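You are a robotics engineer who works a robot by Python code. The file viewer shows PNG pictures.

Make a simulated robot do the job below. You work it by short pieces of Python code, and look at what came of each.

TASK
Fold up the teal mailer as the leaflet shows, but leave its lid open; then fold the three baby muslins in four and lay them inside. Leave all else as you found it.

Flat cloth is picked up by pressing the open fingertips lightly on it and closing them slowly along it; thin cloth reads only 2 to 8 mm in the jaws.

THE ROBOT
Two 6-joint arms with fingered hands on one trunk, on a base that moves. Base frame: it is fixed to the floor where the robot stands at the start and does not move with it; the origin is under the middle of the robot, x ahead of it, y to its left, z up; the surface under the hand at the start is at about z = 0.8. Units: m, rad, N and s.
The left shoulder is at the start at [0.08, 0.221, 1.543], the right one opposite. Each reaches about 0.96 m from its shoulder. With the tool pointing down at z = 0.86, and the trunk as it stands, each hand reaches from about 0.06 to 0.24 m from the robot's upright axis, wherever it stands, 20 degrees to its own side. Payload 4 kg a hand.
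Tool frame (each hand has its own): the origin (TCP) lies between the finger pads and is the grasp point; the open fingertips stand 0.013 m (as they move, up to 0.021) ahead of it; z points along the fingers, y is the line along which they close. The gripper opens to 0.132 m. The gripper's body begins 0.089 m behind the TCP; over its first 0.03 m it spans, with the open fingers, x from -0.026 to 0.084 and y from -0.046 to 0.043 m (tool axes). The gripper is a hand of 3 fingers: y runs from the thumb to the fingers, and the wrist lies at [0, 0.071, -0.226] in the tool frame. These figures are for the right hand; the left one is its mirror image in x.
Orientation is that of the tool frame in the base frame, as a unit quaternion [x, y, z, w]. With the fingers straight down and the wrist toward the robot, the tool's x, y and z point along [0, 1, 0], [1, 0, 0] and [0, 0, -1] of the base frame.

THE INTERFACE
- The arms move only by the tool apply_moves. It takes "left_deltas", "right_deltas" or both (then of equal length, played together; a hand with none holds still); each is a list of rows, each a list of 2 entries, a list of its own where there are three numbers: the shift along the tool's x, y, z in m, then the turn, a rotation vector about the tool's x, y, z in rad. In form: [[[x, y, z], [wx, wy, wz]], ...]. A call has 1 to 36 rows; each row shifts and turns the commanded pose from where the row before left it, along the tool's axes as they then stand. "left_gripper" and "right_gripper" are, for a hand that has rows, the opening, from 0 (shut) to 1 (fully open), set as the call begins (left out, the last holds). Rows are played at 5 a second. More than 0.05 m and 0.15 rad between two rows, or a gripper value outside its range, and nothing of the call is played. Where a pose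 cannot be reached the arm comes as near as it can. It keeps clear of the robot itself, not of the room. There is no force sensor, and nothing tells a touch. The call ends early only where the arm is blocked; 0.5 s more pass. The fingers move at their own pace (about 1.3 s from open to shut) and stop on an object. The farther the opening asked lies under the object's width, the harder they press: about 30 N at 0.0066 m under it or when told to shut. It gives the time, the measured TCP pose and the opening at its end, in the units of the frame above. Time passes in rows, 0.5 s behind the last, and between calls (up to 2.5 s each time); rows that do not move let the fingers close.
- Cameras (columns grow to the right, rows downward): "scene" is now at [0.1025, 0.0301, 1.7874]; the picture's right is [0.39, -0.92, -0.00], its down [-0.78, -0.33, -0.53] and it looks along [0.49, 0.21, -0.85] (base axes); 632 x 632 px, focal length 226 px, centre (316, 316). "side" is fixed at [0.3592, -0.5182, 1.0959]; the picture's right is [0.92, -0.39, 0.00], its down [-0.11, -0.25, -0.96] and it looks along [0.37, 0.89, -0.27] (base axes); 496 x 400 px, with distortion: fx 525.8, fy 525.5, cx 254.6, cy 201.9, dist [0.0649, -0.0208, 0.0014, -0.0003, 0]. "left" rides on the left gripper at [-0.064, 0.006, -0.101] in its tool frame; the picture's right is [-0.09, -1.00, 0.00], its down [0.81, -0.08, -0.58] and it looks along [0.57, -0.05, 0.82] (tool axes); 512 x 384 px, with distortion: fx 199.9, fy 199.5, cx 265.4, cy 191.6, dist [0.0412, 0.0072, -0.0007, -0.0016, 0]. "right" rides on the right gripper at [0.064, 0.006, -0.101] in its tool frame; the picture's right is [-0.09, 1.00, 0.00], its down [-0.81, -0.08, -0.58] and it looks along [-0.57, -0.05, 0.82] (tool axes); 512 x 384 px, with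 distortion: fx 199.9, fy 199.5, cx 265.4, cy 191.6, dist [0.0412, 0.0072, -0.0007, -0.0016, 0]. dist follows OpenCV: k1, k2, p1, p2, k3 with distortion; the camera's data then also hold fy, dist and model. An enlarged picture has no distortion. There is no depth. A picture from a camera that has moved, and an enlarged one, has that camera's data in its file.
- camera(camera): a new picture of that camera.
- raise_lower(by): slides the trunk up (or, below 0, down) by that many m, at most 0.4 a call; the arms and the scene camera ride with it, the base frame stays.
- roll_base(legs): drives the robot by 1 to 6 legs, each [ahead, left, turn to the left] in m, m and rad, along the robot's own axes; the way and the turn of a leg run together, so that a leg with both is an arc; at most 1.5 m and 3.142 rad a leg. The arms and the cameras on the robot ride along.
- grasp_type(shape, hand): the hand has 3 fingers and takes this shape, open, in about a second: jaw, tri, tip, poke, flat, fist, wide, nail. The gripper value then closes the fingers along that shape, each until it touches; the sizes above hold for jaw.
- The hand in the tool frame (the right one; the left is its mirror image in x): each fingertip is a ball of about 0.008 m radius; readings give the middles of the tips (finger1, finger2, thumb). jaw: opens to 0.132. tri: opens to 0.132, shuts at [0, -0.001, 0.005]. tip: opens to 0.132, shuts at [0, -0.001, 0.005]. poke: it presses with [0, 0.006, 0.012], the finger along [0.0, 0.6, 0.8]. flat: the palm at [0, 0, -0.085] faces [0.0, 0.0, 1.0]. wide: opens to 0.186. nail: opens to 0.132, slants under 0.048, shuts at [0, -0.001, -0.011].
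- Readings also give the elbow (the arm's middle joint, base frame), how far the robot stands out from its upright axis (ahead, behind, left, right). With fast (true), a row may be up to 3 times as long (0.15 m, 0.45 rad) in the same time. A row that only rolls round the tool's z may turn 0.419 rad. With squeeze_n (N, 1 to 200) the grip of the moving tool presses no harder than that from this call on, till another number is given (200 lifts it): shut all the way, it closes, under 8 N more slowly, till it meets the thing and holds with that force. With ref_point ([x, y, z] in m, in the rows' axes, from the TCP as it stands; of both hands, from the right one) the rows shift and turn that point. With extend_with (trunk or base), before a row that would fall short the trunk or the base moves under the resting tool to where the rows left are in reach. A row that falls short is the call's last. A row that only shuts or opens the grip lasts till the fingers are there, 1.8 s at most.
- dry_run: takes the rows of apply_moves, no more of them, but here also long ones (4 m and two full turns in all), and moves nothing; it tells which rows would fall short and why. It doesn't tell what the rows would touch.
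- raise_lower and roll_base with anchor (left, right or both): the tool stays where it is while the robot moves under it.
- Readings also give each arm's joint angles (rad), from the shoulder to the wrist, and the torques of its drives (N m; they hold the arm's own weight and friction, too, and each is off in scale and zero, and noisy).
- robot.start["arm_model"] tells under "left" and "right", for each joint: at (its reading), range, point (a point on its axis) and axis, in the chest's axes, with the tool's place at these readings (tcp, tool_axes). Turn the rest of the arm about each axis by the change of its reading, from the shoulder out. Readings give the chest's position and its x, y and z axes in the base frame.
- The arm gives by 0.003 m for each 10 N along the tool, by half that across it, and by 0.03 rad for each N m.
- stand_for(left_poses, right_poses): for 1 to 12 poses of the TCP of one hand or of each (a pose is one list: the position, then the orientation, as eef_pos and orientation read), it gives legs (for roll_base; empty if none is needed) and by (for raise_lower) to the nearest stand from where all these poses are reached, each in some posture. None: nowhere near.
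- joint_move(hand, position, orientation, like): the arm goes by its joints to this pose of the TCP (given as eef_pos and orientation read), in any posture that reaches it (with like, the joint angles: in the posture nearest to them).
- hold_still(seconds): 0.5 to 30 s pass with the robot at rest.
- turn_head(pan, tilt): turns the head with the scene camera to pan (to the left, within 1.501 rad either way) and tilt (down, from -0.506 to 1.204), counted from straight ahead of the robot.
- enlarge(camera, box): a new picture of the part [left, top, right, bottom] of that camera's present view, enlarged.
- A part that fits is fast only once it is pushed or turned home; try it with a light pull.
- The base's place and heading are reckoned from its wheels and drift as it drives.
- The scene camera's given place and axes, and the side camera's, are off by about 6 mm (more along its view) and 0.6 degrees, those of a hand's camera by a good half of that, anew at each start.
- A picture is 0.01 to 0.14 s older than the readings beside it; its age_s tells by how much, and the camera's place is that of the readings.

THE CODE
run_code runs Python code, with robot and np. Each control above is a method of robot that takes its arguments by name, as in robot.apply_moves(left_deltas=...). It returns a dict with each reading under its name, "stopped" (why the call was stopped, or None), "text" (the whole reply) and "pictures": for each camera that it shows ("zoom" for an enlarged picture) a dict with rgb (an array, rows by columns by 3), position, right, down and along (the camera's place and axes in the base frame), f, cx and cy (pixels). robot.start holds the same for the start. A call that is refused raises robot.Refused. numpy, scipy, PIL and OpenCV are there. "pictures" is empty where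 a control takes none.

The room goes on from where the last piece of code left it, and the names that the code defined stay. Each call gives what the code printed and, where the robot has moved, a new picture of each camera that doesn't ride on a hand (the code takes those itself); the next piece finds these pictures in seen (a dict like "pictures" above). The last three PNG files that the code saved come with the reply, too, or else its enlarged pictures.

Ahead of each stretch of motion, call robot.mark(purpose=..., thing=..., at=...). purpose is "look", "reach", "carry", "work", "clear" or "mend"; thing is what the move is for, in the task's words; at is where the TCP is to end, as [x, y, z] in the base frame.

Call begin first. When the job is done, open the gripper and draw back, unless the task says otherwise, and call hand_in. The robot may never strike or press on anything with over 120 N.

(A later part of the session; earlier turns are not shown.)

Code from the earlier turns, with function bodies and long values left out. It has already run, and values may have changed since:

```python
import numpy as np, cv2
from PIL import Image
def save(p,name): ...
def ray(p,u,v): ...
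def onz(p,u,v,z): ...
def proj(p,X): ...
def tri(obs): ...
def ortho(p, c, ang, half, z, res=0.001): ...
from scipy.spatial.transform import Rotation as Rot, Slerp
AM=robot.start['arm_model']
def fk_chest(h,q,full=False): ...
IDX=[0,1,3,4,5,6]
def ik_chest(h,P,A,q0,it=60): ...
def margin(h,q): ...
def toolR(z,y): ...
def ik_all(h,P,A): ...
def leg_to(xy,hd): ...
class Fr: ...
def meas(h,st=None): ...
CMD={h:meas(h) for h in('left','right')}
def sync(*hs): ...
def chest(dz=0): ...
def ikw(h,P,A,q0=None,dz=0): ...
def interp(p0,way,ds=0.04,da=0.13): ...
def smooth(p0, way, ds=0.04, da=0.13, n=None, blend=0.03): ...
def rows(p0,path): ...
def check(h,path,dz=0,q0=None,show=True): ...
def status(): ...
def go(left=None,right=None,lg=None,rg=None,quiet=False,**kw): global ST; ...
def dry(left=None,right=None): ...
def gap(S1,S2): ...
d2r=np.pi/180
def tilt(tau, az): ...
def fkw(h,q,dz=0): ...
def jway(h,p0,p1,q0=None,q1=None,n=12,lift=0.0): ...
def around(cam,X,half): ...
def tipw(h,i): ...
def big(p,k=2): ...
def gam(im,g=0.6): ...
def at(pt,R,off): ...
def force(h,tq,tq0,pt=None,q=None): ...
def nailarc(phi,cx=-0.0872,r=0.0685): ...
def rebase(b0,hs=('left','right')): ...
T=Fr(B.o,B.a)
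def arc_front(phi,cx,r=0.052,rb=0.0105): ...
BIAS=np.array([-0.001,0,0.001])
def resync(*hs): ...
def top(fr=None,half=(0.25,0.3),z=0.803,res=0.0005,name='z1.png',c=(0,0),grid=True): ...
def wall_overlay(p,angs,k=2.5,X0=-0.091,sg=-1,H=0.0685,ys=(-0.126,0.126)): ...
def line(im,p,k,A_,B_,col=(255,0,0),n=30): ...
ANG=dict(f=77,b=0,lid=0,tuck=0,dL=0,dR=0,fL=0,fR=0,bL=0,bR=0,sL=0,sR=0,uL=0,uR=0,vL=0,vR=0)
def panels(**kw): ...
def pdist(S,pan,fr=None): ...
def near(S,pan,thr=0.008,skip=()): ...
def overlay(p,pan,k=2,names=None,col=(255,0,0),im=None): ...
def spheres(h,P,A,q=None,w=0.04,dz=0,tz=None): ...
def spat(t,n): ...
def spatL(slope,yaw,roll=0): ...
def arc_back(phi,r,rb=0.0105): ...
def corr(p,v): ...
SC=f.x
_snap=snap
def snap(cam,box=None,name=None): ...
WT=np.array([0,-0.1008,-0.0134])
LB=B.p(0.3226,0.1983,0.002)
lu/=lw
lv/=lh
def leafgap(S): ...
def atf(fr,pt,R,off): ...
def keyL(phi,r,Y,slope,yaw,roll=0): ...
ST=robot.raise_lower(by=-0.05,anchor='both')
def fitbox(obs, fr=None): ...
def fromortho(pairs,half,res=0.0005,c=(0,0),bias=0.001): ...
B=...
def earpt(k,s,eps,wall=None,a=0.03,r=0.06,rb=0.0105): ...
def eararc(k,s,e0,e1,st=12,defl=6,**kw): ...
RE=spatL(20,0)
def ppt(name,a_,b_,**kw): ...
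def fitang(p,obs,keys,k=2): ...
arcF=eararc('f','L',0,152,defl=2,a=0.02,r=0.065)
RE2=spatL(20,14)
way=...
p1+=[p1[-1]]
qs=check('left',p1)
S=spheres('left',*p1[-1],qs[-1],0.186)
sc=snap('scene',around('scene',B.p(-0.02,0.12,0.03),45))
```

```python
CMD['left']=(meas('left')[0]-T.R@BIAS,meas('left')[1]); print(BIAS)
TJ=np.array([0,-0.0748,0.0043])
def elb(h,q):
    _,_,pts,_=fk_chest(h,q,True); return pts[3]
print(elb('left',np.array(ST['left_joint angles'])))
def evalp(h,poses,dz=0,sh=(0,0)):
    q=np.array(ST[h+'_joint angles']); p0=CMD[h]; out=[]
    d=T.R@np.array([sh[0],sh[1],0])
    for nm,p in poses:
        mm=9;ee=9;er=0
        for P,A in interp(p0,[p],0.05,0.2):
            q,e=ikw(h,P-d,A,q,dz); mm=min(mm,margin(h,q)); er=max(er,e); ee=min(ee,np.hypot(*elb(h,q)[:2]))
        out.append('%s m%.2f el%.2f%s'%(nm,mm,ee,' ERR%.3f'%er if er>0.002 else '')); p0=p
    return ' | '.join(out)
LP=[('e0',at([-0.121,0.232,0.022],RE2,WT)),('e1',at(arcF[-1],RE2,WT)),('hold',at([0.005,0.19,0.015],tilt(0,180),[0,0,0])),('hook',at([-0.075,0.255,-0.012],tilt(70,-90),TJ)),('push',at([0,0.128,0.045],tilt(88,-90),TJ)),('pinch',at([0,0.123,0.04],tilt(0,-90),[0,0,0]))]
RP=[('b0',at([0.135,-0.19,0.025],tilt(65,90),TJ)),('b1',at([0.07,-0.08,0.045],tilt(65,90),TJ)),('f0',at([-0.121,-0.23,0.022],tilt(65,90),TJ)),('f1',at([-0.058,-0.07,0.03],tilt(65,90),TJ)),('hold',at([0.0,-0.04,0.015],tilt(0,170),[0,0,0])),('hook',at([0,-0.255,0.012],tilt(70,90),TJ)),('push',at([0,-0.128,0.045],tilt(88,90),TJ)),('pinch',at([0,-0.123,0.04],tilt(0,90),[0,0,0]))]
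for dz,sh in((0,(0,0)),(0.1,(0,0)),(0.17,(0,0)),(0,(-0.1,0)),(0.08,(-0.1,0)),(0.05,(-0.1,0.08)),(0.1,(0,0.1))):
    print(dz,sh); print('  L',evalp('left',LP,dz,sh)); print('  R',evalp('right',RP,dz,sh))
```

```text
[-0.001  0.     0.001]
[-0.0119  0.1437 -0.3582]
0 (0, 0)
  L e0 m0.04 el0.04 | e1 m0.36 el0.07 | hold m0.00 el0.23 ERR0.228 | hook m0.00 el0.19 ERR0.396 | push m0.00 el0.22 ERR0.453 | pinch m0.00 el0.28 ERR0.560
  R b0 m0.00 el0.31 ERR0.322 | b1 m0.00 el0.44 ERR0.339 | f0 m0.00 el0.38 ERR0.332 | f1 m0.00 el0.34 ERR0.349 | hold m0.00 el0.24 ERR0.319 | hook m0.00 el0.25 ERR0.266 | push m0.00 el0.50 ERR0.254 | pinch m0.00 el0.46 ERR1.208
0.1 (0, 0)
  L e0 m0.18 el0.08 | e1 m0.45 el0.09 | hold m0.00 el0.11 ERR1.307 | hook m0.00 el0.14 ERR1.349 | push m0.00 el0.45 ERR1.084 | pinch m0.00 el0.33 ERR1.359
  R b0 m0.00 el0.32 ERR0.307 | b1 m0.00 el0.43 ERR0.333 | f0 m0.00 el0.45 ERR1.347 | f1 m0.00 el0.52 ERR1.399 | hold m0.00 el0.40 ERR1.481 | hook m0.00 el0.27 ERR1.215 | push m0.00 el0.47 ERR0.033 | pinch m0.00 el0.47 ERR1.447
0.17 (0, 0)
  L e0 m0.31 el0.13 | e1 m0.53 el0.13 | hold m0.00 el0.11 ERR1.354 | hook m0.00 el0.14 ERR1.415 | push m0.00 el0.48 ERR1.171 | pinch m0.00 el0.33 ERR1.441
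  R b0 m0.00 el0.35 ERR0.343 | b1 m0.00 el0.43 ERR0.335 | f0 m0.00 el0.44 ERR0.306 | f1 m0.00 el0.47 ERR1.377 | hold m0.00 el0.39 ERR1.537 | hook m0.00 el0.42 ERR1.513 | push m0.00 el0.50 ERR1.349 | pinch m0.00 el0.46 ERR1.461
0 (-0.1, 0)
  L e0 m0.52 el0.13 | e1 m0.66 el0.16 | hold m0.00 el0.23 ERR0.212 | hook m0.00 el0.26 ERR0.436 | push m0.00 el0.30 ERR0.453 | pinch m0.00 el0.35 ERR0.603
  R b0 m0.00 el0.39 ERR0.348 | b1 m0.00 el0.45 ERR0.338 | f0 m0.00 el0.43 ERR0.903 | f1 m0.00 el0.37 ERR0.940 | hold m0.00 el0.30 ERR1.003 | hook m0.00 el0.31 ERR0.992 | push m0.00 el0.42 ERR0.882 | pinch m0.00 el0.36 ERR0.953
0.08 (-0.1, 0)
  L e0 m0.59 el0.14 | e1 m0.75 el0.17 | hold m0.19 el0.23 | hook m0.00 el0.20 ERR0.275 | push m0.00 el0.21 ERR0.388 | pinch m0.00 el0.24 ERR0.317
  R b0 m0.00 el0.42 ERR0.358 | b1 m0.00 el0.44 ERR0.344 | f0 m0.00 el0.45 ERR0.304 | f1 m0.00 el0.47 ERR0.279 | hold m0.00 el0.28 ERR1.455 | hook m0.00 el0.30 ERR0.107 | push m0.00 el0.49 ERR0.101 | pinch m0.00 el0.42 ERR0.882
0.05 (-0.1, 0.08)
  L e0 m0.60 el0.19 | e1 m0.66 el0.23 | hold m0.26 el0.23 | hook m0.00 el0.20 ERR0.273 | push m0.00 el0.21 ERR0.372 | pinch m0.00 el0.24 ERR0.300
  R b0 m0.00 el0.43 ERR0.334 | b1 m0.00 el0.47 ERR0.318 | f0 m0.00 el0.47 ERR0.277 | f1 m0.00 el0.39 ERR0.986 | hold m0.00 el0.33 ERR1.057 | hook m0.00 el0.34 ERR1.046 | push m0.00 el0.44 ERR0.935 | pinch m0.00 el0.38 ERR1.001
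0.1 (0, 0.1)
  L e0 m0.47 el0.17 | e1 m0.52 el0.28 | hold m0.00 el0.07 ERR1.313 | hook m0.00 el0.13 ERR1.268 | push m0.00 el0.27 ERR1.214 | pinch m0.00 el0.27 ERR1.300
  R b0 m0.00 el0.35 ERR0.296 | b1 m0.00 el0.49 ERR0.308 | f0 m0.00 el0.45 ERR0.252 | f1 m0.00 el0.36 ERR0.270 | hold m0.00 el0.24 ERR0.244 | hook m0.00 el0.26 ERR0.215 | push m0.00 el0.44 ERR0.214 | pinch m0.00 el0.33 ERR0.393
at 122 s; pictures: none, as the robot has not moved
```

```python
def sols(h,p,dz=0,sh=(0,0)):
    c,R=chest(dz); d=T.R@np.array([sh[0],sh[1],0]); return ik_all(h,R.T@(p[0]-d-c),R.T@p[1])
print(np.array(ST['left_joint angles'])[IDX],np.array(ST['right_joint angles'])[IDX])
for dz,sh in((0.0,(-0.08,0.05)),(0.1,(-0.06,0.05))):
    print('==',dz,sh)
    for h,L in(('left',LP),('right',RP)):
        for nm,p in L:
            print(h[0],nm,'; '.join('%s m%.2f el%.2f'%(q[IDX].round(2),margin(h,q),np.hypot(*elb(h,q)[:2])) for q in sols(h,p,dz,sh)))
```

```text
[ 0.712 -0.415  1.859  1.216 -1.642 -0.222] [ 0.096  0.176  1.592  0.332 -1.155  2.608]
== 0.0 (-0.08, 0.05)
l e0 [ 0.53 -0.62  1.91  1.29 -1.29 -0.32] m0.53 el0.15; [ 0.53 -0.62  1.9  -1.86  1.29  2.82] m0.18 el0.15
l e1 [-0.23 -0.35  1.78  1.18 -0.62  0.14] m0.79 el0.24
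l hold [-0.37  0.01  1.8  -0.49 -1.31 -2.34] m0.66 el0.23; [-0.37  0.    1.8   2.65  1.3   0.8 ] m0.21 el0.23
l hook [ 0.26 -0.32  1.99  0.52 -1.59 -1.39] m0.42 el0.20; [ 0.26 -0.32  1.99 -2.63  1.59  1.75] m0.24 el0.20
l push [ 0.1  -0.08  1.77  0.8  -1.42 -1.27] m0.59 el0.24; [ 0.1  -0.08  1.77 -2.35  1.42  1.87] m0.52 el0.24
l pinch 
r b0 
r b1 [ 0.04  0.91  0.48  0.39 -1.59 -2.06] m0.42 el0.46; [ 0.04  0.91  0.48 -2.75  1.59  1.08] m0.11 el0.46
r f0 [ 0.42  0.6   0.98  0.3  -1.9  -2.35] m0.11 el0.44; [ 0.42  0.6   0.98 -2.84  1.9   0.79] m0.02 el0.44
r f1 [ 0.13  0.42  1.3   0.4  -1.93 -2.01] m0.08 el0.36; [ 0.13  0.42  1.3  -2.75  1.93  1.13] m0.08 el0.36
r hold 
r hook 
r push 
r pinch [-0.21  0.4   1.34 -0.68 -1.57 -1.84] m0.43 el0.31; [-0.21  0.4   1.34  2.46  1.57  1.3 ] m0.40 el0.31
== 0.1 (-0.06, 0.05)
l e0 [ 0.62 -0.53  1.52 -1.81  1.29  2.52] m0.49 el0.14; [ 0.62 -0.53  1.52  1.33 -1.3  -0.62] m0.63 el0.14
l e1 [-0.25 -0.29  1.42  1.63 -0.55 -0.4 ] m0.86 el0.24; [-0.25 -0.29  1.42 -1.51  0.55  2.74] m0.26 el0.24
l hold [-0.4  -0.04  1.55 -0.56 -1.07 -2.17] m0.83 el0.23; [-0.39 -0.04  1.55  2.58  1.07  0.97] m0.28 el0.23
l hook [ 0.29 -0.33  1.71  0.53 -1.34 -1.55] m0.67 el0.20; [ 0.29 -0.33  1.71 -2.61  1.34  1.59] m0.25 el0.20
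l push [ 0.11 -0.1   1.49  0.85 -1.22 -1.5 ] m0.78 el0.23; [ 0.11 -0.1   1.49 -2.29  1.22  1.64] m0.57 el0.23
l pinch [-0.49  0.38  1.08 -0.45 -2.01 -0.75] m0.00 el0.27; [-0.49  0.38  1.08  2.69  2.01  2.4 ] m0.00 el0.27
r b0 
r b1 
r f0 [ 0.44  0.64  0.61  0.28 -1.58 -2.47] m0.42 el0.45; [ 0.43  0.64  0.61 -2.86  1.59  0.68] m0.00 el0.45
r f1 [ 0.13  0.39  1.05  0.37 -1.67 -2.12] m0.33 el0.35; [ 0.13  0.39  1.05 -2.77  1.67  1.02] m0.09 el0.35
r hold 
r hook 
r push 
r pinch [-0.21  0.36  1.11 -0.7  -1.37 -1.66] m0.64 el0.30; [-0.21  0.36  1.11  2.44  1.37  1.48] m0.42 el0.30
at 122 s; pictures: none, as the robot has not moved
```

```python
FJ=np.array([0,0.0735,0.005])
def stand_ik(h,p,st,q0):
    dx,dy,dth,dz=st; c,R=chest(dz); c=c+T.R@np.array([dx,dy,0]); R=Rot.from_euler('z',dth).as_matrix()@R
    return ik_chest(h,R.T@(p[0]-c),R.T@p[1],q0,30)
def Q(*a): return np.array([a[0],a[1],0,a[2],a[3],a[4],a[5]])
RF=tilt(-62,-90)
KP=[('left','e0',at([-0.121,0.232,0.022],RE2,WT),Q(0.5,-0.6,1.9,1.3,-1.3,-0.3)),('left','e1',at(arcF[-1],RE2,WT),Q(-0.2,-0.35,1.8,1.2,-0.6,0.1)),
('left','hold',at([0.005,0.2,0.015],tilt(0,-160),[0,0,0]),Q(-0.4,0,1.7,-0.5,-1.3,-2)),('left','hook',at([-0.075,0.255,-0.012],tilt(70,-90),TJ),Q(0.3,-0.3,1.9,0.5,-1.5,-1.4)),
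('left','push',at([0,0.128,0.045],tilt(88,-90),TJ),Q(0.1,-0.1,1.7,0.8,-1.4,-1.3)),('left','pinch',at([0,0.123,0.04],tilt(5,-90),[0,0,0]),Q(-0.5,0.4,1.1,-0.45,-1.9,-0.8)),
('right','now',CMD['right'],np.array(ST['right_joint angles'])),('right','b0',at([0.15,-0.19,0.025],RF,FJ),Q(0.3,0.8,0.6,1.2,-1.5,0.8)),('right','f0',at([-0.135,-0.23,0.022],RF,FJ),Q(0.5,0.2,1.5,1.2,-1.8,0.8)),
('right','hold',at([0.0,-0.04,0.015],tilt(0,-120),[0,0,0]),Q(-0.1,0.1,1.6,0.4,-1.3,1.5))]
res=[]
for dx in(-0.08,-0.04,0,0.04):
  for dy in(-0.12,-0.06,0,0.06):
    for dth in(0.2,0.35,0.5):
      for dz in(0,0.08,0.15):
        st=(dx,dy,dth,dz); sc_=[]
        for h,nm,p,q0 in KP:
            q,e=stand_ik(h,p,st,q0); el=np.hypot(*elb(h,q)[:2])
            sc_.append(min(margin(h,q)-20*e,(el-0.15)*8))
            if sc_[-1]<0.02: break
        res.append((min(sc_),len(sc_),st,np.round(sc_,2)))
res.sort(key=lambda r:(-r[1],-r[0]))
for r_ in res[:12]: print(r_)
```

```text
(np.float64(-0.8413386366886623), 8, (0.04, -0.12, 0.5, 0.08), array([ 0.23,  0.6 ,  0.65,  0.36,  0.45,  0.1 ,  0.32, -0.84]))
(np.float64(-1.0922722661414495), 8, (0.04, -0.06, 0.5, 0.08), array([ 0.18,  0.73,  0.62,  0.44,  0.55,  0.05,  0.49, -1.09]))
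(np.float64(-1.2091672983256392), 8, (0.04, -0.12, 0.35, 0.08), array([ 0.12,  0.47,  0.67,  0.33,  0.41,  0.07,  0.23, -1.21]))
(np.float64(-1.339320908496513), 8, (0, -0.12, 0.5, 0.08), array([ 0.34,  0.64,  0.65,  0.4 ,  0.5 ,  0.15,  0.32, -1.34]))
(np.float64(-1.3662448267380118), 8, (0, -0.06, 0.5, 0.08), array([ 0.35,  0.68,  0.58,  0.47,  0.59,  0.1 ,  0.52, -1.37]))
(np.float64(-1.5904935360114716), 8, (0, 0, 0.5, 0.08), array([ 0.47,  0.75,  0.5 ,  0.56,  0.69,  0.08,  0.7 , -1.59]))
(np.float64(-1.6269342640831186), 8, (0.04, -0.06, 0.5, 0.15), array([ 0.37,  0.67,  0.6 ,  0.62,  0.7 ,  0.25,  0.6 , -1.63]))
(np.float64(-1.6325391663729802), 8, (-0.08, -0.06, 0.5, 0), array([ 0.51,  0.66,  0.69,  0.33,  0.51,  0.04,  0.41, -1.63]))
(np.float64(-1.6508019421447289), 8, (0, -0.06, 0.35, 0.08), array([ 0.1 ,  0.65,  0.64,  0.45,  0.56,  0.05,  0.44, -1.65]))
(np.float64(-1.6676296957320573), 8, (-0.08, -0.12, 0.5, 0), array([ 0.43,  0.7 ,  0.65,  0.28,  0.44,  0.08,  0.26, -1.67]))
(np.float64(-1.7072370236451957), 8, (0.04, -0.12, 0.5, 0.15), array([ 0.34,  0.64,  0.64,  0.56,  0.61,  0.29,  0.41, -1.71]))
(np.float64(-1.7701651509414291), 8, (0.04, 0, 0.5, 0.15), array([ 0.36,  0.73,  0.52,  0.61,  0.71,  0.22,  0.7 , -1.77]))
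at 122 s; pictures: none, as the robot has not moved
```

```python
def sols2(h,p,st):
    dx,dy,dth,dz=st; c,R=chest(dz); c=c+T.R@np.array([dx,dy,0]); R=Rot.from_euler('z',dth).as_matrix()@R
    return ik_all(h,R.T@(p[0]-c),R.T@p[1])
def show(h,nm,p,st): print(h[0],nm,'; '.join('%s m%.2f el%.2f'%(q[IDX].round(2),margin(h,q),np.hypot(*elb(h,q)[:2])) for q in sols2(h,p,st)))
def spatR(slope,yaw,roll=0):
    t=np.array([np.sin(yaw*d2r)*np.cos(slope*d2r),np.cos(yaw*d2r)*np.cos(slope*d2r),-np.sin(slope*d2r)])
    return spat(t,[np.cos(roll*d2r),0,np.sin(roll*d2r)])
st=(0.0,-0.04,0.45,0.1)
for nm,R_,off in(('fl62',tilt(-62,-90),FJ),('fl45',tilt(-45,-90),FJ),('fl62y',tilt(-62,-110),FJ),('spat',spatR(20,5),WT),('thumb',tilt(65,90),TJ),('thumb75',tilt(65,75),TJ)):
    for n2,pt in(('b0',[0.145,-0.19,0.025]),('b1',[0.07,-0.08,0.04]),('f0',[-0.125,-0.23,0.022]),('f1',[-0.055,-0.07,0.03])): show('right',nm+' '+n2,at(pt,R_,off),st)
for az in(-90,-120,180): show('right','hold%d'%az,at([0,-0.04,0.015],tilt(0,az),[0,0,0]),st)
```

```text
r fl62 b0 
r fl62 b1 
r fl62 f0 
r fl62 f1 
r fl45 b0 
r fl45 b1 [ 0.46  0.35  0.94 -1.78  1.95 -1.91] m0.06 el0.37; [ 0.46  0.35  0.94  1.36 -1.95  1.24] m0.06 el0.37
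r fl45 f0 
r fl45 f1 
r fl62y b0 
r fl62y b1 [ 0.58  0.27  0.88 -1.46  1.83 -1.95] m0.17 el0.35; [ 0.58  0.27  0.88  1.69 -1.83  1.19] m0.17 el0.35
r fl62y f0 
r fl62y f1 [ 0.76 -0.04  1.25 -1.5   1.99 -1.88] m0.02 el0.25; [ 0.76 -0.04  1.25  1.64 -1.99  1.27] m0.02 el0.25
r spat b0 
r spat b1 
r spat f0 
r spat f1 [ 0.84  0.17  0.93  0.93 -1.93 -0.76] m0.08 el0.33; [ 0.84  0.17  0.93 -2.21  1.93  2.39] m0.08 el0.33
r thumb b0 
r thumb b1 [ 0.43  0.28  1.25  0.4  -1.69 -1.95] m0.32 el0.34; [ 0.43  0.28  1.25 -2.74  1.69  1.19] m0.12 el0.34
r thumb f0 [ 0.97  0.1   1.43  0.26 -1.88 -2.47] m0.13 el0.31
r thumb f1 [ 0.54 -0.05  1.62  0.39 -1.78 -2.03] m0.23 el0.25; [ 0.54 -0.05  1.62 -2.76  1.78  1.11] m0.11 el0.25
r thumb75 b0 [ 0.58  0.59  0.7   0.42 -1.44 -1.94] m0.57 el0.45; [ 0.58  0.59  0.7  -2.72  1.44  1.2 ] m0.14 el0.45
r thumb75 b1 [ 0.45  0.17  1.39  0.43 -1.63 -1.72] m0.38 el0.31; [ 0.45  0.17  1.39 -2.71  1.63  1.43] m0.15 el0.31
r thumb75 f0 [ 1.04  0.03  1.51  0.32 -1.83 -2.28] m0.17 el0.28; [ 1.04  0.03  1.51 -2.82  1.83  0.87] m0.05 el0.28
r thumb75 f1 [ 0.58 -0.14  1.71  0.42 -1.69 -1.83] m0.32 el0.22; [ 0.58 -0.14  1.71 -2.72  1.69  1.31] m0.14 el0.22
r hold-90 [ 0.21  0.    1.51  0.69 -1.64  1.39] m0.37 el0.26; [ 0.21  0.    1.51 -2.46  1.64 -1.75] m0.36 el0.26
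r hold-120 [ 0.21 -0.1   1.61  0.67 -1.31  1.81] m0.70 el0.24; [ 0.21 -0.1   1.61 -2.47  1.31 -1.33] m0.40 el0.24
r hold180
at 122 s; pictures: none, as the robot has not moved
```

```python
RV=tilt(0,-125)
KP=KP[:7]+[('right','b0',at([0.15,-0.2,0.03],RV,TJ),Q(0.2,0.6,1.0,0.5,-1.4,1.8)),('right','f0',at([-0.128,-0.2,0.025],RV,TJ),Q(0.5,0,1.7,0.5,-1.4,1.5)),('right','f1',at([-0.055,-0.07,0.03],RV,TJ),Q(0.3,0,1.7,0.5,-1.4,1.8)),
('right','hold',at([0.0,-0.04,0.015],tilt(0,-125),[0,0,0]),Q(-0.1,0.1,1.6,0.4,-1.3,1.8))]
KP[5]=('left','pinch',at([0,0.123,0.04],tilt(10,-90),[0,0,0]),KP[5][3])
res=[]
for dx in(-0.1,-0.05,0):
  for dy in(-0.06,0,0.06):
    for dth in(0,0.15,0.3,0.45):
      for dz in(0,0.06,0.12):
        st=(dx,dy,dth,dz); sc_=[]
        for h,nm,p,q0 in KP:
            q,e=stand_ik(h,p,st,q0); el=np.hypot(*elb(h,q)[:2])
            sc_.append(min(margin(h,q)-20*e,(el-0.15)*8))
            if sc_[-1]<-0.1: break
        res.append((min(sc_),len(sc_),st,np.round(sc_,2)))
res.sort(key=lambda r:(-r[1],-r[0]))
for r_ in res[:25]: print(r_[2],r_[3])
```

```text
(-0.05, -0.06, 0.45, 0.12) [0.53 0.68 0.66 0.61 0.72 0.33 0.55 0.48 0.3  0.56 0.83]
(0, -0.06, 0.45, 0.12) [0.36 0.66 0.6  0.57 0.66 0.23 0.55 0.65 0.25 0.32 0.7 ]
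(-0.05, 0, 0.45, 0.12) [0.53 0.64 0.56 0.68 0.81 0.33 0.72 0.28 0.22 0.45 0.73]
(-0.1, -0.06, 0.45, 0.06) [0.57 0.7  0.78 0.49 0.65 0.26 0.46 0.28 0.21 0.44 0.69]
(0, 0, 0.45, 0.12) [0.41 0.71 0.52 0.62 0.75 0.21 0.74 0.59 0.16 0.31 0.64]
(0, 0.06, 0.3, 0.12) [0.54 0.8  0.52 0.63 0.67 0.15 0.83 0.54 0.16 0.36 0.66]
(-0.05, -0.06, 0.45, 0.06) [0.42 0.66 0.64 0.45 0.59 0.14 0.46 0.58 0.16 0.43 0.68]
(-0.1, 0, 0.45, 0.06) [0.58 0.64 0.67 0.55 0.73 0.27 0.61 0.42 0.14 0.34 0.6 ]
(0, -0.06, 0.3, 0.12) [0.14 0.62 0.65 0.52 0.63 0.19 0.47 0.73 0.31 0.51 0.79]
(0, 0, 0.3, 0.12) [0.12 0.74 0.6  0.51 0.71 0.16 0.66 0.67 0.22 0.48 0.76]
(0, 0.06, 0.45, 0.12) [0.73 0.71 0.42 0.68 0.67 0.22 0.9  0.56 0.1  0.3  0.61]
(-0.05, -0.06, 0.3, 0.06) [0.21 0.63 0.68 0.42 0.55 0.09 0.4  0.67 0.22 0.47 0.72]
(-0.05, 0, 0.45, 0.06) [0.52 0.68 0.55 0.52 0.68 0.13 0.61 0.54 0.08 0.31 0.59]
(-0.1, -0.06, 0.45, 0) [0.52 0.67 0.73 0.34 0.52 0.08 0.39 0.55 0.08 0.3  0.55]
(0, -0.06, 0.45, 0.06) [0.24 0.69 0.61 0.41 0.54 0.07 0.47 0.49 0.11 0.3  0.67]
(-0.05, 0, 0.3, 0.06) [0.31 0.7  0.61 0.51 0.65 0.06 0.55 0.6  0.14 0.37 0.63]
(-0.05, 0.06, 0.3, 0.06) [0.66 0.74 0.54 0.61 0.73 0.06 0.7  0.43 0.08 0.26 0.53]
(-0.05, 0.06, 0.45, 0.06) [0.74 0.66 0.45 0.61 0.73 0.14 0.76 0.51 0.02 0.21 0.49]
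(0, 0, 0.45, 0.06) [0.4  0.8  0.53 0.5  0.64 0.04 0.64 0.43 0.02 0.27 0.59]
(-0.1, -0.06, 0.3, 0) [0.34 0.65 0.7  0.31 0.48 0.01 0.34 0.47 0.13 0.35 0.59]
(-0.1, 0, 0.45, 0) [0.58 0.64 0.66 0.4  0.6  0.07 0.52 0.51 0.   0.21 0.46]
(-0.05, 0, 0.3, 0.12) [ 0.35  0.67  0.62  0.62  0.78  0.24  0.66 -0.01  0.27  0.5   0.77]
(-0.1, 0.06, 0.3, 0) [ 0.69  0.67  0.59  0.46  0.66 -0.03  0.6   0.1   0.01  0.17  0.42]
(0, -0.06, 0.3, 0.06) [-0.04  0.64  0.65  0.39  0.51  0.03  0.39  0.56  0.18  0.48  0.72]
(0, -0.06, 0.15, 0.12) [-0.05  0.5   0.66  0.34  0.59  0.16  0.42  0.41  0.37  0.64  0.83]
at 122 s; pictures: none, as the robot has not moved
```

```python
b0=np.array(ST['robot x, y, heading']); d=T.R@np.array([-0.04,-0.04,0]); goal=(b0[0]+d[0],b0[1]+d[1],b0[2]+0.44)
print(goal)
```

```text
(np.float64(-0.035717521230955014), np.float64(-0.1763937495042851), np.float64(0.8089999999999999))
at 122 s; pictures: none, as the robot has not moved
```

```python
lg_=leg_to(goal[:2],goal[2]); print(lg_)
robot.mark(purpose='reach',thing='front left ear of the mailer',at=meas('left')[0].tolist())
ST=robot.roll_base(legs=[lg_],anchor='both'); print(ST['stopped'],[l for l in ST['text'].split('\n') if ':' not in l[:28] or 'anchor' in l or 'short' in l])
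status()
if not ST['stopped']:
    ST=robot.raise_lower(by=0.11,anchor='both'); print(ST['text'][-600:]); status()
ST2=robot.turn_head(pan=-0.03,tilt=1.004) if False else None
p=top(B,(0.15,0.3),grid=False)
```

```text
[-0.047937528736226004, -0.030888891481611065, 0.43999999999999995]
None ['trunk travel left (down, up): [-0.625, 0.215]']
left tcp [0.0584 0.2523 0.065 ] off mm [ 0.5 -4.3  0.4] rot [-0.     0.005 -0.008] w 0.186
   tips [[0.1161, 0.3295, 0.1052], [0.1165, 0.3381, 0.0826], [-0.0204, 0.1886, 0.0428]] tool [[-0.0117, 0.1029, -0.0133], [0.0125, 0.1035, -0.0133], [-0.0007, -0.1026, -0.0149]]
   q [0.065, -0.07, 0.0, 1.569, 1.234, -1.466, -0.094] tq [-0.42, 8.31, 0.04, 6.99, 0.87, 0.0, -0.35]
right tcp [-0.0012 -0.2465  0.0144] off mm [-2.6 -3.7 10.4] rot [-0.004  0.005 -0.004] w 0.1318
   tips [[-0.0753, -0.2565, 0.0087], [-0.0737, -0.2322, 0.0094], [0.0741, -0.2488, 0.01]] tool [[0.0122, 0.0738, 0.0061], [-0.0121, 0.0729, 0.0053], [0.0, -0.0753, 0.004]]
   q [0.583, 0.058, 0.0, 1.738, 0.358, -1.199, 2.573] tq [1.0, 3.17, -1.27, 0.24, -1.01, 0.17, -0.37]
t 127.0 stopped None chest [-0.0345, -0.1699, 1.3727] [-0.0344, -0.1715, 0.799]
ght_grip_width: 0.1318
right_shape: jaw
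right_fingertips: [[0.0121, 0.0747, 0.0043], [-0.0118, 0.0731, 0.005], [-0.0009, -0.0754, 0.0034]]
right_joint angles: [0.585, 0.07, 0.0, 1.41, 0.431, -0.904, 2.429]
right_joint torques: [-0.44, 9.64, -1.37, 5.03, -0.34, 0.18, -0.17]
right_elbow: [0.244, -0.254, 1.111]
trunk travel left (down, up): [-0.735, 0.105]
robot x, y, heading: [-0.0344, -0.1715, 0.799]
stands out: [0.62, 0.29, 0.3, 0.54]
chest position: [-0.0322, -0.17, 1.4821]
chest axes: [[0.6956, 0.7184, -0.0014], [-0.7184, 0.6956, -0.0001], [0.0009, 0.001, 1.0]]
head pan, tilt: [0.403, 1.004]
left tcp [0.0589 0.2513 0.0644] off mm [ 1.  -5.3 -0.2] rot [ 0.001  0.006 -0.008] w 0.186
   tips [[0.1167, 0.3285, 0.1046], [0.1171, 0.3371, 0.082], [-0.0198, 0.1876, 0.0423]] tool [[-0.0117, 0.1029, -0.0133], [0.0125, 0.1035, -0.0133], [-0.0007, -0.1026, -0.0149]]
   q [0.066, 0.044, 0.0, 1.103, 1.29, -1.358, -0.436] tq [-0.76, 9.55, 0.38, 6.27, 0.73, -0.29, -0.31]
right tcp [-0.     -0.2485  0.0156] off mm [-1.4 -5.7 11.6] rot [-0.006  0.004 -0.004] w 0.1318
   tips [[-0.0751, -0.2584, 0.0117], [-0.0728, -0.2345, 0.0108], [0.0753, -0.2499, 0.0119]] tool [[0.0121, 0.0747, 0.0043], [-0.0118, 0.0731, 0.005], [-0.0009, -0.0754, 0.0034]]
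   q [0.585, 0.07, 0.0, 1.41, 0.431, -0.904, 2.429] tq [-0.44, 9.64, -1.37, 5.03, -0.34, 0.18, -0.17]
t 129.5 stopped None chest [-0.0322, -0.17, 1.4821] [-0.0344, -0.1715, 0.799]
at 130 s; pictures: scene, side, z1.png
```

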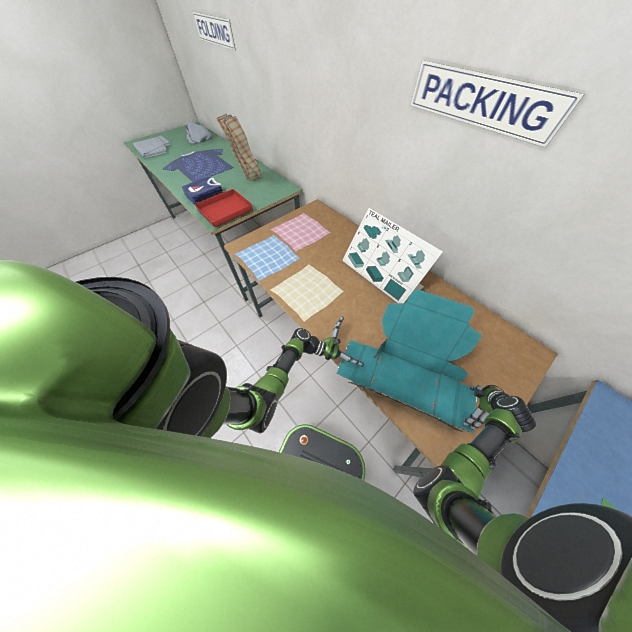

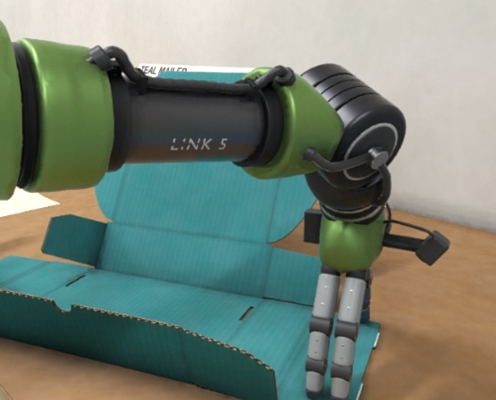

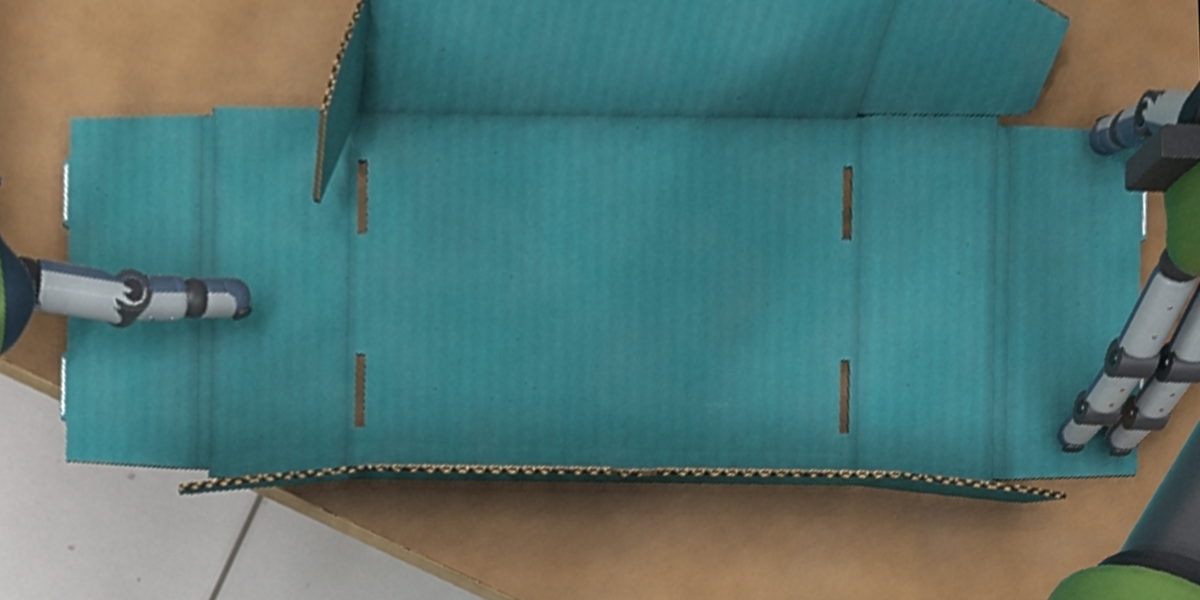

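```python
print(SC)
Bn=fromortho([((0.0485,0.121),(363,196.5)),((-0.0485,0.121),(360.5,390)),((0.0485,-0.121),(847.5,203)),((-0.0485,-0.121),(844.5,396.5))],(0.15,0.3))
DR=np.eye(3); Dt=np.zeros(3)
def carry(Bn,Bo):
    global T,LB,lu,lv,DR,Dt
    Rz=Bn.R@Bo.R.T; t=Bn.o-Rz@Bo.o
    T=Fr(Rz@T.o+t,T.a+Bn.a-Bo.a); LB=Rz@LB+t; lu=Rz@lu; lv=Rz@lv; DR=Rz@DR; Dt=Rz@Dt+t
carry(Bn,B); B=Bn
def snap(cam,box=None,name=None):
    p=_snap(cam,box,name)
    if cam!='side': return p
    p=dict(corr(p,SC)); p['position']=DR@np.asarray(p['position'])+Dt
    for k in('right','down','along'): p[k]=DR@np.asarray(p[k])
    return p
sd=snap('side'); print(seen['side']['position']); Image.fromarray(overlay(sd,panels(),2)).save('z1.png')
resync(); status()
```

```text
[-0.0025 -0.0066  0.0087 -0.0124 -0.0053 -0.0035]
shift [ 0.0007 -0.0019] -0.0135 res 0.0002 T [-0.189 -0.016  0.   ] 22.9
[ 0.3592 -0.5182  1.0959]
left tcp [0.0547 0.254  0.0644] off mm [-0.9  0.4  1. ] rot [0. 0. 0.] w 0.186
   tips [[0.1114, 0.3319, 0.1046], [0.1117, 0.3406, 0.082], [-0.0232, 0.1893, 0.0423]] tool [[-0.0117, 0.1029, -0.0133], [0.0125, 0.1035, -0.0133], [-0.0007, -0.1026, -0.0149]]
   q [0.066, 0.044, 0.0, 1.103, 1.29, -1.358, -0.436] tq [-0.76, 9.55, 0.38, 6.27, 0.73, -0.29, -0.31]
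right tcp [ 0.0025 -0.2465  0.0156] off mm [-0.9  0.4  1. ] rot [0. 0. 0.] w 0.1318
   tips [[-0.0724, -0.2574, 0.0117], [-0.0704, -0.2336, 0.0108], [0.0779, -0.2469, 0.0119]] tool [[0.0121, 0.0747, 0.0043], [-0.0118, 0.0731, 0.005], [-0.0009, -0.0754, 0.0034]]
   q [0.585, 0.07, 0.0, 1.41, 0.431, -0.904, 2.429] tq [-0.44, 9.64, -1.37, 5.03, -0.34, 0.18, -0.17]
t 129.5 stopped None chest [-0.0322, -0.17, 1.4821] [-0.0344, -0.1715, 0.799]
at 130 s; pictures: z1.png
```

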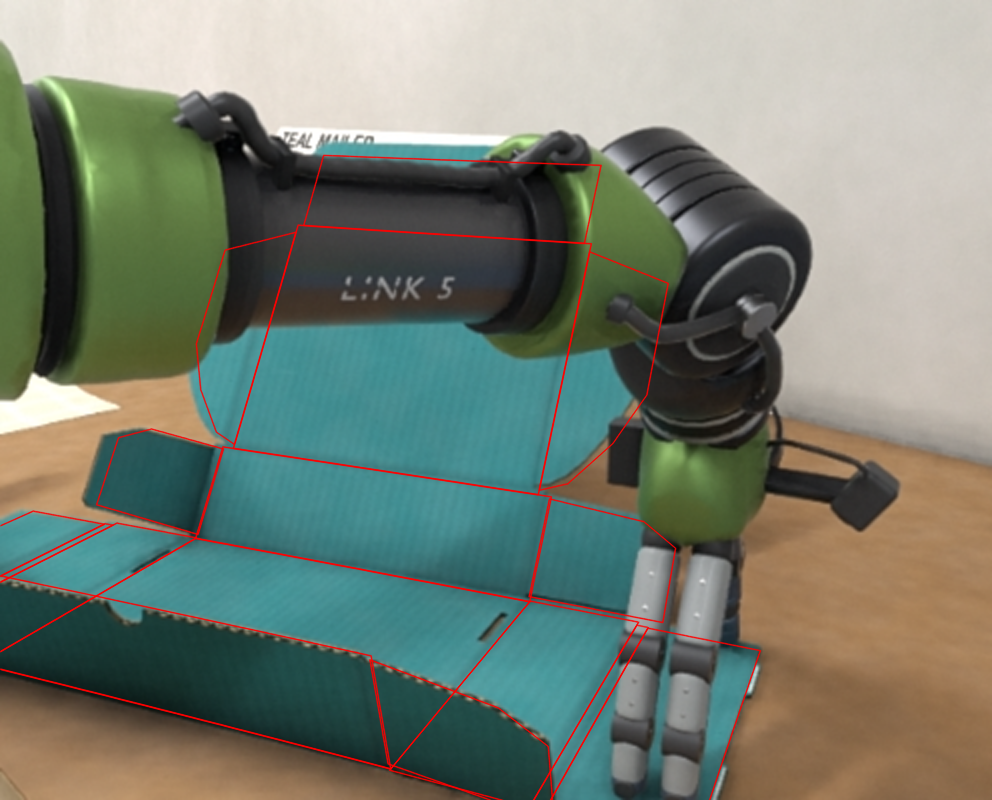

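```python
RE2=spatL(20,10)
arcF=eararc('f','L',0,152,defl=2,a=0.02,r=0.065)
way=[at(p,RE2,WT) for p in [[-0.085,0.234,0.028],[-0.121,0.232,0.022],[-0.123,0.198,0.02]]+arcF]
p1=smooth(CMD['left'],way,ds=0.028,blend=0.008); p1+=[p1[-1]]
qs=check('left',p1); print(min(np.hypot(*elb('left',q)[:2]) for q in qs))
P,A=CMD['right']; pr=interp(CMD['right'],[(np.r_[P[:2],0.804],A,2)])
def go(left=None,right=None,lg=None,rg=None,quiet=False,**kw):
    global ST
    ps={h:list(p) for h,p in(('left',left),('right',right)) if p is not None}
    n=max(len(p) for p in ps.values())
    for h in ps: ps[h]=ps[h]+[ps[h][-1]]*(n-len(ps[h]))
    ok=True
    for i in range(0,n,36):
        a=dict(kw)
        for h in ps: a[h+'_deltas']=rows(CMD[h],ps[h][i:i+36])
        if lg is not None: a['left_gripper']=lg
        if rg is not None: a['right_gripper']=rg
        ST=robot.apply_moves(**a)
        for h in ps: CMD[h]=ps[h][i:i+36][-1]
        msg=[l for l in ST['text'].split('\n') if 'out of reach' in l or 'blocked' in l or 'short' in l]
        if ST['stopped'] or msg: print('STOPPED',ST['stopped'],msg); ok=False; break
    if not quiet or not ok: status()
    if not ok: raise RuntimeError('move ended early')
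    return ST
dry(left=p1)
robot.mark(purpose='work',thing='front left ear of the mailer',at=p1[-1][0].tolist())
go(left=p1,right=pr)
sc=snap('scene',around('scene',B.p(-0.02,0.12,0.03),45))
Image.fromarray(overlay(sc,panels(f=75,fL=152),2,names=['b','bL','base','f','fL'])).save('z1.png')
```

```text
left rows 15 err 0.0000 margin 0.56 jump 0.10 q end [-0.31 -0.05  1.17  1.46 -0.96 -0.4 ]
0.21418175559843333
every row is in reach
left fingertips at the last pose, as now bent (base frame): [[0.34, 0.244, 0.9], [0.335, 0.25, 0.878], [0.356, 0.05, 0.832]]
left tcp [0.0117 0.1416 0.0587] off mm [-1.8  0.9  2.5] rot [ 0.001 -0.003  0.   ] w 0.1841
   tips [[0.0625, 0.2223, 0.1012], [0.063, 0.2312, 0.0787], [-0.059, 0.0736, 0.0328]] tool [[-0.0117, 0.1029, -0.0133], [0.0125, 0.1035, -0.0133], [0.0004, -0.1006, -0.0131]]
   q [-0.321, -0.061, 0.0, 1.19, 1.447, -0.948, -0.393] tq [-1.17, 8.04, 0.18, 6.0, 0.63, -0.35, -0.41]
right tcp [ 0.0028 -0.2467  0.0141] off mm [-0.6  0.3 10.1] rot [-0.001 -0.003 -0.003] w 0.1318
   tips [[-0.0713, -0.2579, 0.0092], [-0.071, -0.2339, 0.009], [0.0794, -0.2481, 0.0099]] tool [[0.0126, 0.0739, 0.0051], [-0.0114, 0.0741, 0.0051], [-0.0001, -0.0766, 0.0041]]
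   q [0.583, 0.079, 0.0, 1.391, 0.429, -0.894, 2.428] tq [-0.8, 2.86, -1.14, -1.17, -0.35, 0.09, -0.25]
t 133.2 stopped None chest [-0.0354, -0.171, 1.4822] [-0.0344, -0.1716, 0.799]
at 133 s; pictures: scene, side, z1.png
```

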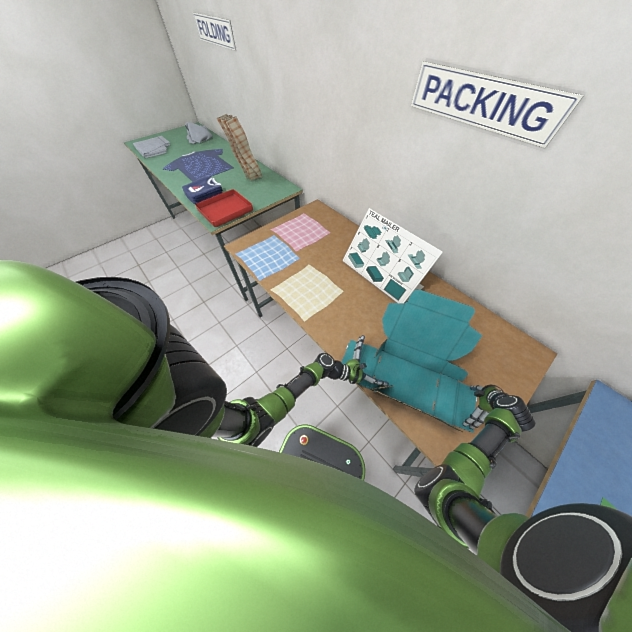

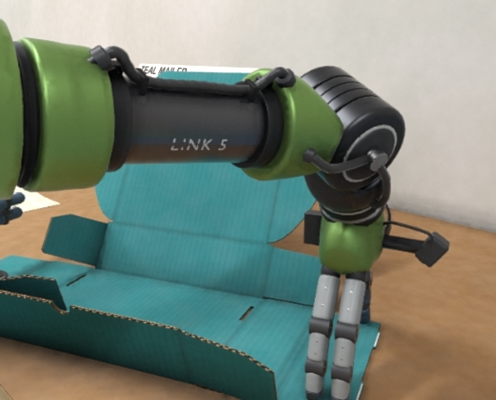

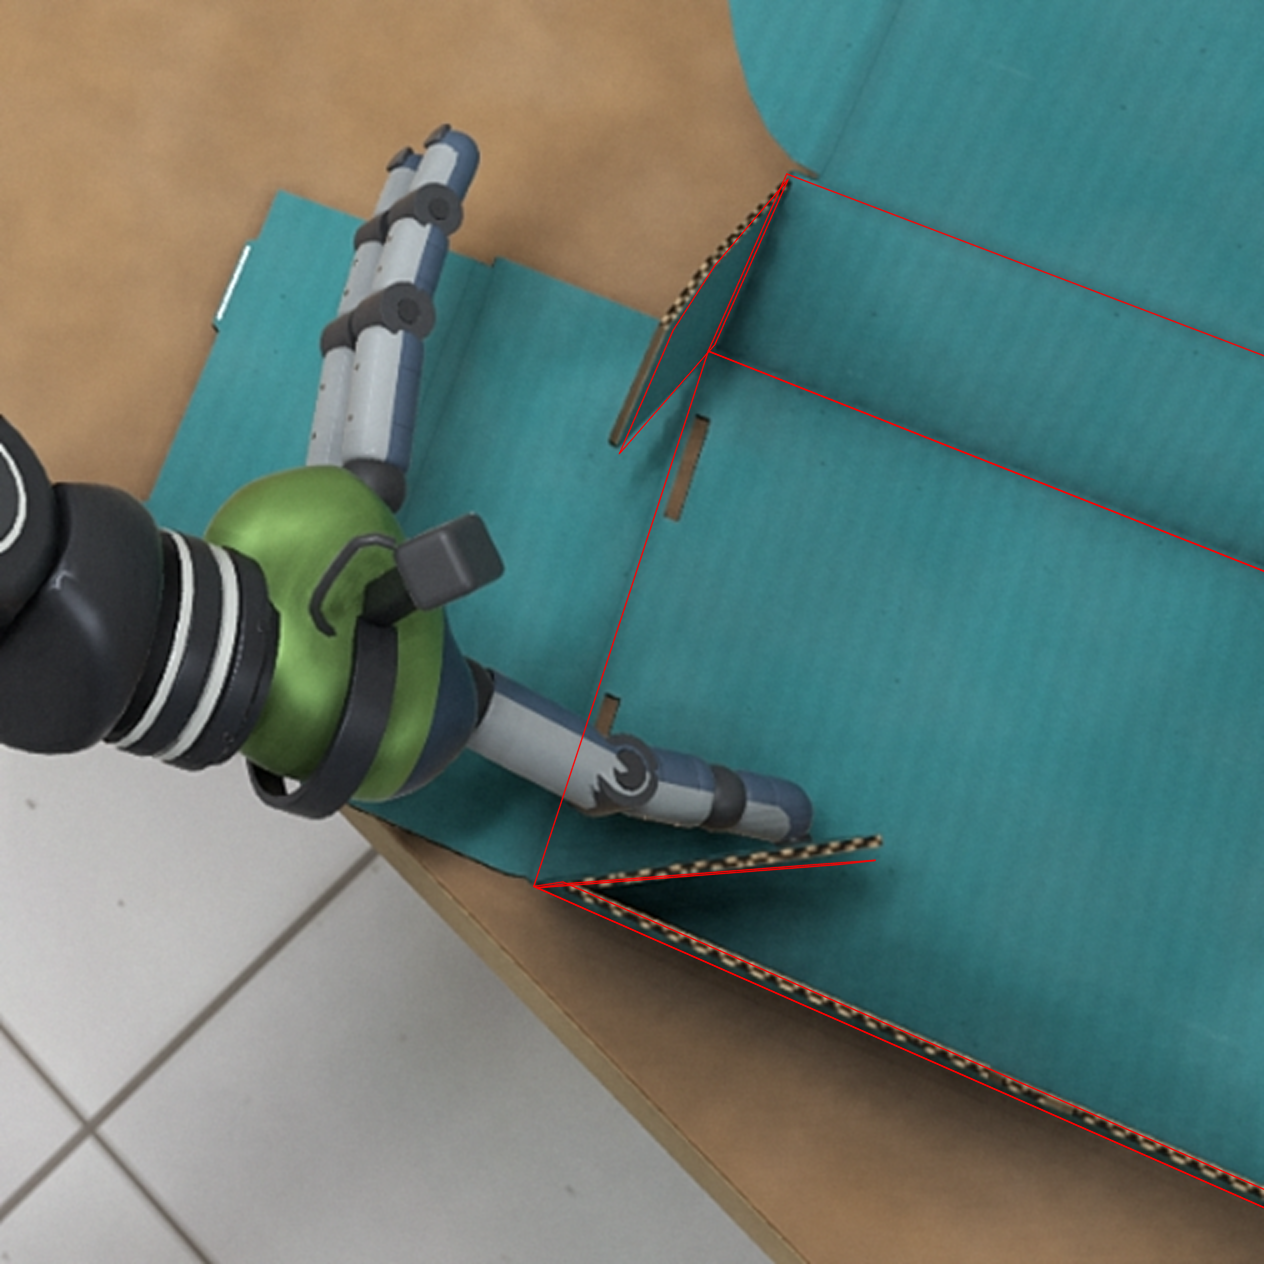

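```python
ANG.update(f=75,fL=80,bL=75)
RLH=tilt(0,-150)
backp=[at(p,RE2,WT) for p in eararc('f','L',140,95,defl=2,a=0.024,r=0.065)]+[at([-0.03,0.175,0.045],RE2,WT)]
pre=at([0.005,0.222,0.05],RLH,[0,0,0])
q1=check('left',interp(CMD['left'],backp))[-1]
qe,e=ikw('left',*pre,Q(-0.4,0,1.4,-0.5,-1.2,-2)); print(qe,e)
jw=jway('left',backp[-1],pre,q1,qe,n=12,lift=0.02)
def scan(h,path,w,pan=None,thr=0.012,q0=None,other=None):
    qs=check(h,path,0,q0); pan=pan or panels()
    for i,((P,A),q) in enumerate(zip(path,qs)):
        S=spheres(h,P,A,q,w[i] if np.ndim(w) else w); s=near(S,pan,thr); lg_=leafgap(S); el=np.hypot(*elb(h,q)[:2])
        og=gap(S,other[i] if isinstance(other,list) else other) if other is not None else 9
        if s or lg_<0.03 or el<0.17 or og<0.03: print(i,B.inv(P).round(3),s,'leaf %.3f'%lg_ if lg_<0.03 else '','elbow %.2f'%el if el<0.17 else '','other %.3f'%og if og<0.03 else '')
    return qs
p1=smooth(CMD['left'],backp+jw,ds=0.035,da=0.14,blend=0.012)
qs=scan('left',p1,0.186)
print([B.inv(P).round(3).tolist() for P,A in p1])
```

```text
left rows 7 err 0.0000 margin 0.75 jump 0.07 q end [ 0.01 -0.02  1.18  1.32 -1.26 -0.42]
[-0.571   0.1397  0.      1.4182 -0.6343 -1.2485 -1.9631] 1.0227670588304812e-06
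left rows 28 err 0.0000 margin 0.69 jump 0.11 q end [-0.57  0.14  1.42 -0.63 -1.25 -1.96]
0 [0.023 0.153 0.064] fL:-11(#5)   
1 [0.036 0.184 0.067] fL:-9(#2)   
2 [0.039 0.218 0.068] fL:2(#0)   
5 [0.03  0.214 0.072] sL:10(#0)   
6 [0.025 0.204 0.072] sL:1(#0) table:4(#0)   
7 [0.02  0.194 0.072] sL:-7(#0) uL:6(#2) vL:10(#2) table:-4(#0)   
8 [0.014 0.185 0.071] sL:-9(#1) uL:-1(#2) vL:3(#3) table:-12(#0)   
9 [0.008 0.177 0.069] sL:-9(#2) uL:-8(#2) vL:-2(#3) table:-19(#0)   
10 [0.002 0.171 0.066] sL:-7(#2) uL:-8(#2) vL:-7(#3) table:-25(#0)   
11 [-0.004  0.165  0.063] sL:-1(#2) uL:-4(#3) vL:-11(#3) table:-30(#0)   
12 [-0.01   0.161  0.06 ] sL:6(#2) uL:1(#3) vL:-9(#3) table:-35(#0)   
13 [-0.015  0.158  0.056] uL:7(#3) vL:-8(#4) table:-38(#0)   
14 [-0.02   0.157  0.052] vL:-9(#4) table:-40(#0)   
15 [-0.024  0.157  0.048] vL:-9(#4) table:-41(#0)   
16 [-0.027  0.158  0.043] vL:-8(#4) table:-41(#0)   
17 [-0.03   0.16   0.039] vL:-8(#3) table:-40(#0)   
18 [-0.031  0.164  0.035] vL:-11(#3) table:-37(#0)   
19 [-0.031  0.168  0.032] vL:-7(#3) table:-32(#0)   
20 [-0.03   0.174  0.03 ] vL:-10(#2) table:-26(#0)   
21 [-0.028  0.18   0.028] fL:10(#20) vL:-9(#1) table:-19(#0)   
22 [-0.024  0.188  0.029] f:10(#20) fL:0(#20) vL:-8(#0) table:-9(#0)   
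23 [-0.02   0.195  0.03 ] f:9(#20) fL:-1(#10) vL:-1(#0) table:2(#0)   
24 [-0.014  0.203  0.033] fL:-8(#10)   
25 [-0.007  0.211  0.038] fL:3(#10)   
[[0.023, 0.153, 0.064], [0.036, 0.184, 0.067], [0.039, 0.218, 0.068], [0.039, 0.237, 0.071], [0.035, 0.225, 0.072], [0.03, 0.214, 0.072], [0.025, 0.204, 0.072], [0.02, 0.194, 0.072], [0.014, 0.185, 0.071], [0.008, 0.177, 0.069], [0.002, 0.171, 0.066], [-0.004, 0.165, 0.063], [-0.01, 0.161, 0.06], [-0.015, 0.158, 0.056], [-0.02, 0.157, 0.052], [-0.024, 0.157, 0.048], [-0.027, 0.158, 0.043], [-0.03, 0.16, 0.039], [-0.031, 0.164, 0.035], [-0.031, 0.168, 0.032], [-0.03, 0.174, 0.03], [-0.028, 0.18, 0.028], [-0.024, 0.188, 0.029], [-0.02, 0.195, 0.03], [-0.014, 0.203, 0.033], [-0.007, 0.211, 0.038], [0.001, 0.218, 0.046], [0.005, 0.222, 0.05]]
at 133 s; pictures: none, as the robot has not moved
```

```python
def slerpR(R0,R1,t): return R0@Rot.from_rotvec(Rot.from_matrix(R0.T@R1).as_rotvec()*t).as_matrix()
backp=[at(p,RE2,WT) for p in eararc('f','L',140,98,defl=2,a=0.026,r=0.065)]+[at([-0.03,0.16,0.05],RE2,WT)]
pre=at([0.005,0.225,0.06],RLH,[0,0,0])
way=backp+[(B.p(0.025,0.235,0.115),slerpR(RE2,RLH,0.3)),(B.p(0.01,0.235,0.11),slerpR(RE2,RLH,0.65)),pre]
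p1=smooth(CMD['left'],way,ds=0.035,da=0.14,blend=0.015)
qs=scan('left',p1,0.186)
```

```text
left rows 26 err 0.7351 margin 0.00 jump 3.73 q end [ 1.87 -1.15  1.99 -2.86  1.35 -3.  ]
0 [0.022 0.152 0.065] fL:-10(#5)   
1 [0.035 0.183 0.069] fL:-8(#2)   
2 [0.04  0.216 0.073] fL:-0(#0)   
3 [0.039 0.229 0.08 ] fL:4(#0)   
4 [0.037 0.23  0.086] fL:-0(#0)   
16 [0.011 0.235 0.11 ]  table:-32(#39)
at 133 s; pictures: none, as the robot has not moved
```

```python
def hyb(h,p0,p1,via,q0,q1,n=14):
    # attitudes of the joint blend, positions through the via points
    js=jway(h,p0,p1,q0,q1,n); V=np.array([p0[0]]+[np.asarray(v) for v in via]+[p1[0]]); 
    from scipy.interpolate import make_interp_spline
    f=make_interp_spline(np.linspace(0,1,len(V)),V,k=min(2,len(V)-1))
    return [(f((i+1)/n),A) for i,(P,A) in enumerate(js)]
backp=[at(p,RE2,WT) for p in eararc('f','L',140,98,defl=2,a=0.026,r=0.065)]+[at([-0.03,0.165,0.048],RE2,WT)]
q1=check('left',interp(CMD['left'],backp))[-1]
print(np.linalg.norm(Rot.from_matrix(RE2.T@RLH).as_rotvec()))
jw=hyb('left',backp[-1],pre,[B.p(0.02,0.25,0.125),B.p(0.005,0.245,0.125)],q1,qe)
p1=smooth(CMD['left'],backp+jw,ds=0.035,da=0.14,blend=0.012)
qs=scan('left',p1,0.186)
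```

```text
left rows 6 err 0.0000 margin 0.78 jump 0.12 q end [-0.02 -0.03  1.2   1.33 -1.23 -0.4 ]
3.027186141674425
left rows 28 err 0.0000 margin 0.41 jump 0.10 q end [-0.56  0.13  1.46 -0.63 -1.27 -1.99]
0 [0.022 0.152 0.065] fL:-10(#5)   
1 [0.035 0.183 0.069] fL:-8(#2)   
2 [0.039 0.217 0.071] fL:1(#0)
at 133 s; pictures: none, as the robot has not moved
```

```python
dry(left=p1)
robot.mark(purpose='reach',thing='left side flap of the mailer, to hold it',at=B.p(0.005,0.217,0.005).tolist())
go(left=p1,quiet=True)
ST=robot.grasp_type(shape='jaw',hand='left'); status()
sc=snap('scene',around('scene',B.p(0,0,0.03),90))
Image.fromarray(overlay(sc,panels(),2)).save('z1.png')
```

```text
every row is in reach
left fingertips at the last pose, as now bent (base frame): [[0.256, 0.109, 0.874], [0.279, 0.102, 0.874], [0.323, 0.304, 0.876]]
left tcp [0.003  0.2259 0.062 ] off mm [-2.   0.9  2. ] rot [-0.003 -0.002 -0.001] w 0.1314
   tips [[-0.0681, 0.1991, 0.0568], [-0.056, 0.1774, 0.0567], [0.069, 0.2639, 0.0578]] tool [[-0.0123, 0.075, 0.0051], [0.0126, 0.0753, 0.0053], [0.0, -0.0762, 0.0042]]
   q [-0.572, 0.115, 0.0, 1.489, -0.628, -1.281, -1.988] tq [-1.03, 12.27, -0.05, 7.11, -0.53, 0.21, -0.24]
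right tcp [ 0.0036 -0.2469  0.0144] off mm [ 0.1  0.1 10.4] rot [-0.    -0.    -0.003] w 0.1321
   tips [[-0.0706, -0.2577, 0.01], [-0.0697, -0.2336, 0.008], [0.0791, -0.2479, 0.0101]] tool [[0.0122, 0.074, 0.0048], [-0.0119, 0.0735, 0.0066], [-0.0004, -0.0755, 0.004]]
   q [0.583, 0.08, 0.0, 1.391, 0.428, -0.895, 2.429] tq [-0.53, 2.23, -1.38, -2.07, -0.74, -0.24, -0.23]
t 140.7 stopped None chest [-0.0349, -0.1708, 1.4822] [-0.0344, -0.1716, 0.799]
at 141 s; pictures: scene, side, z1.png
```

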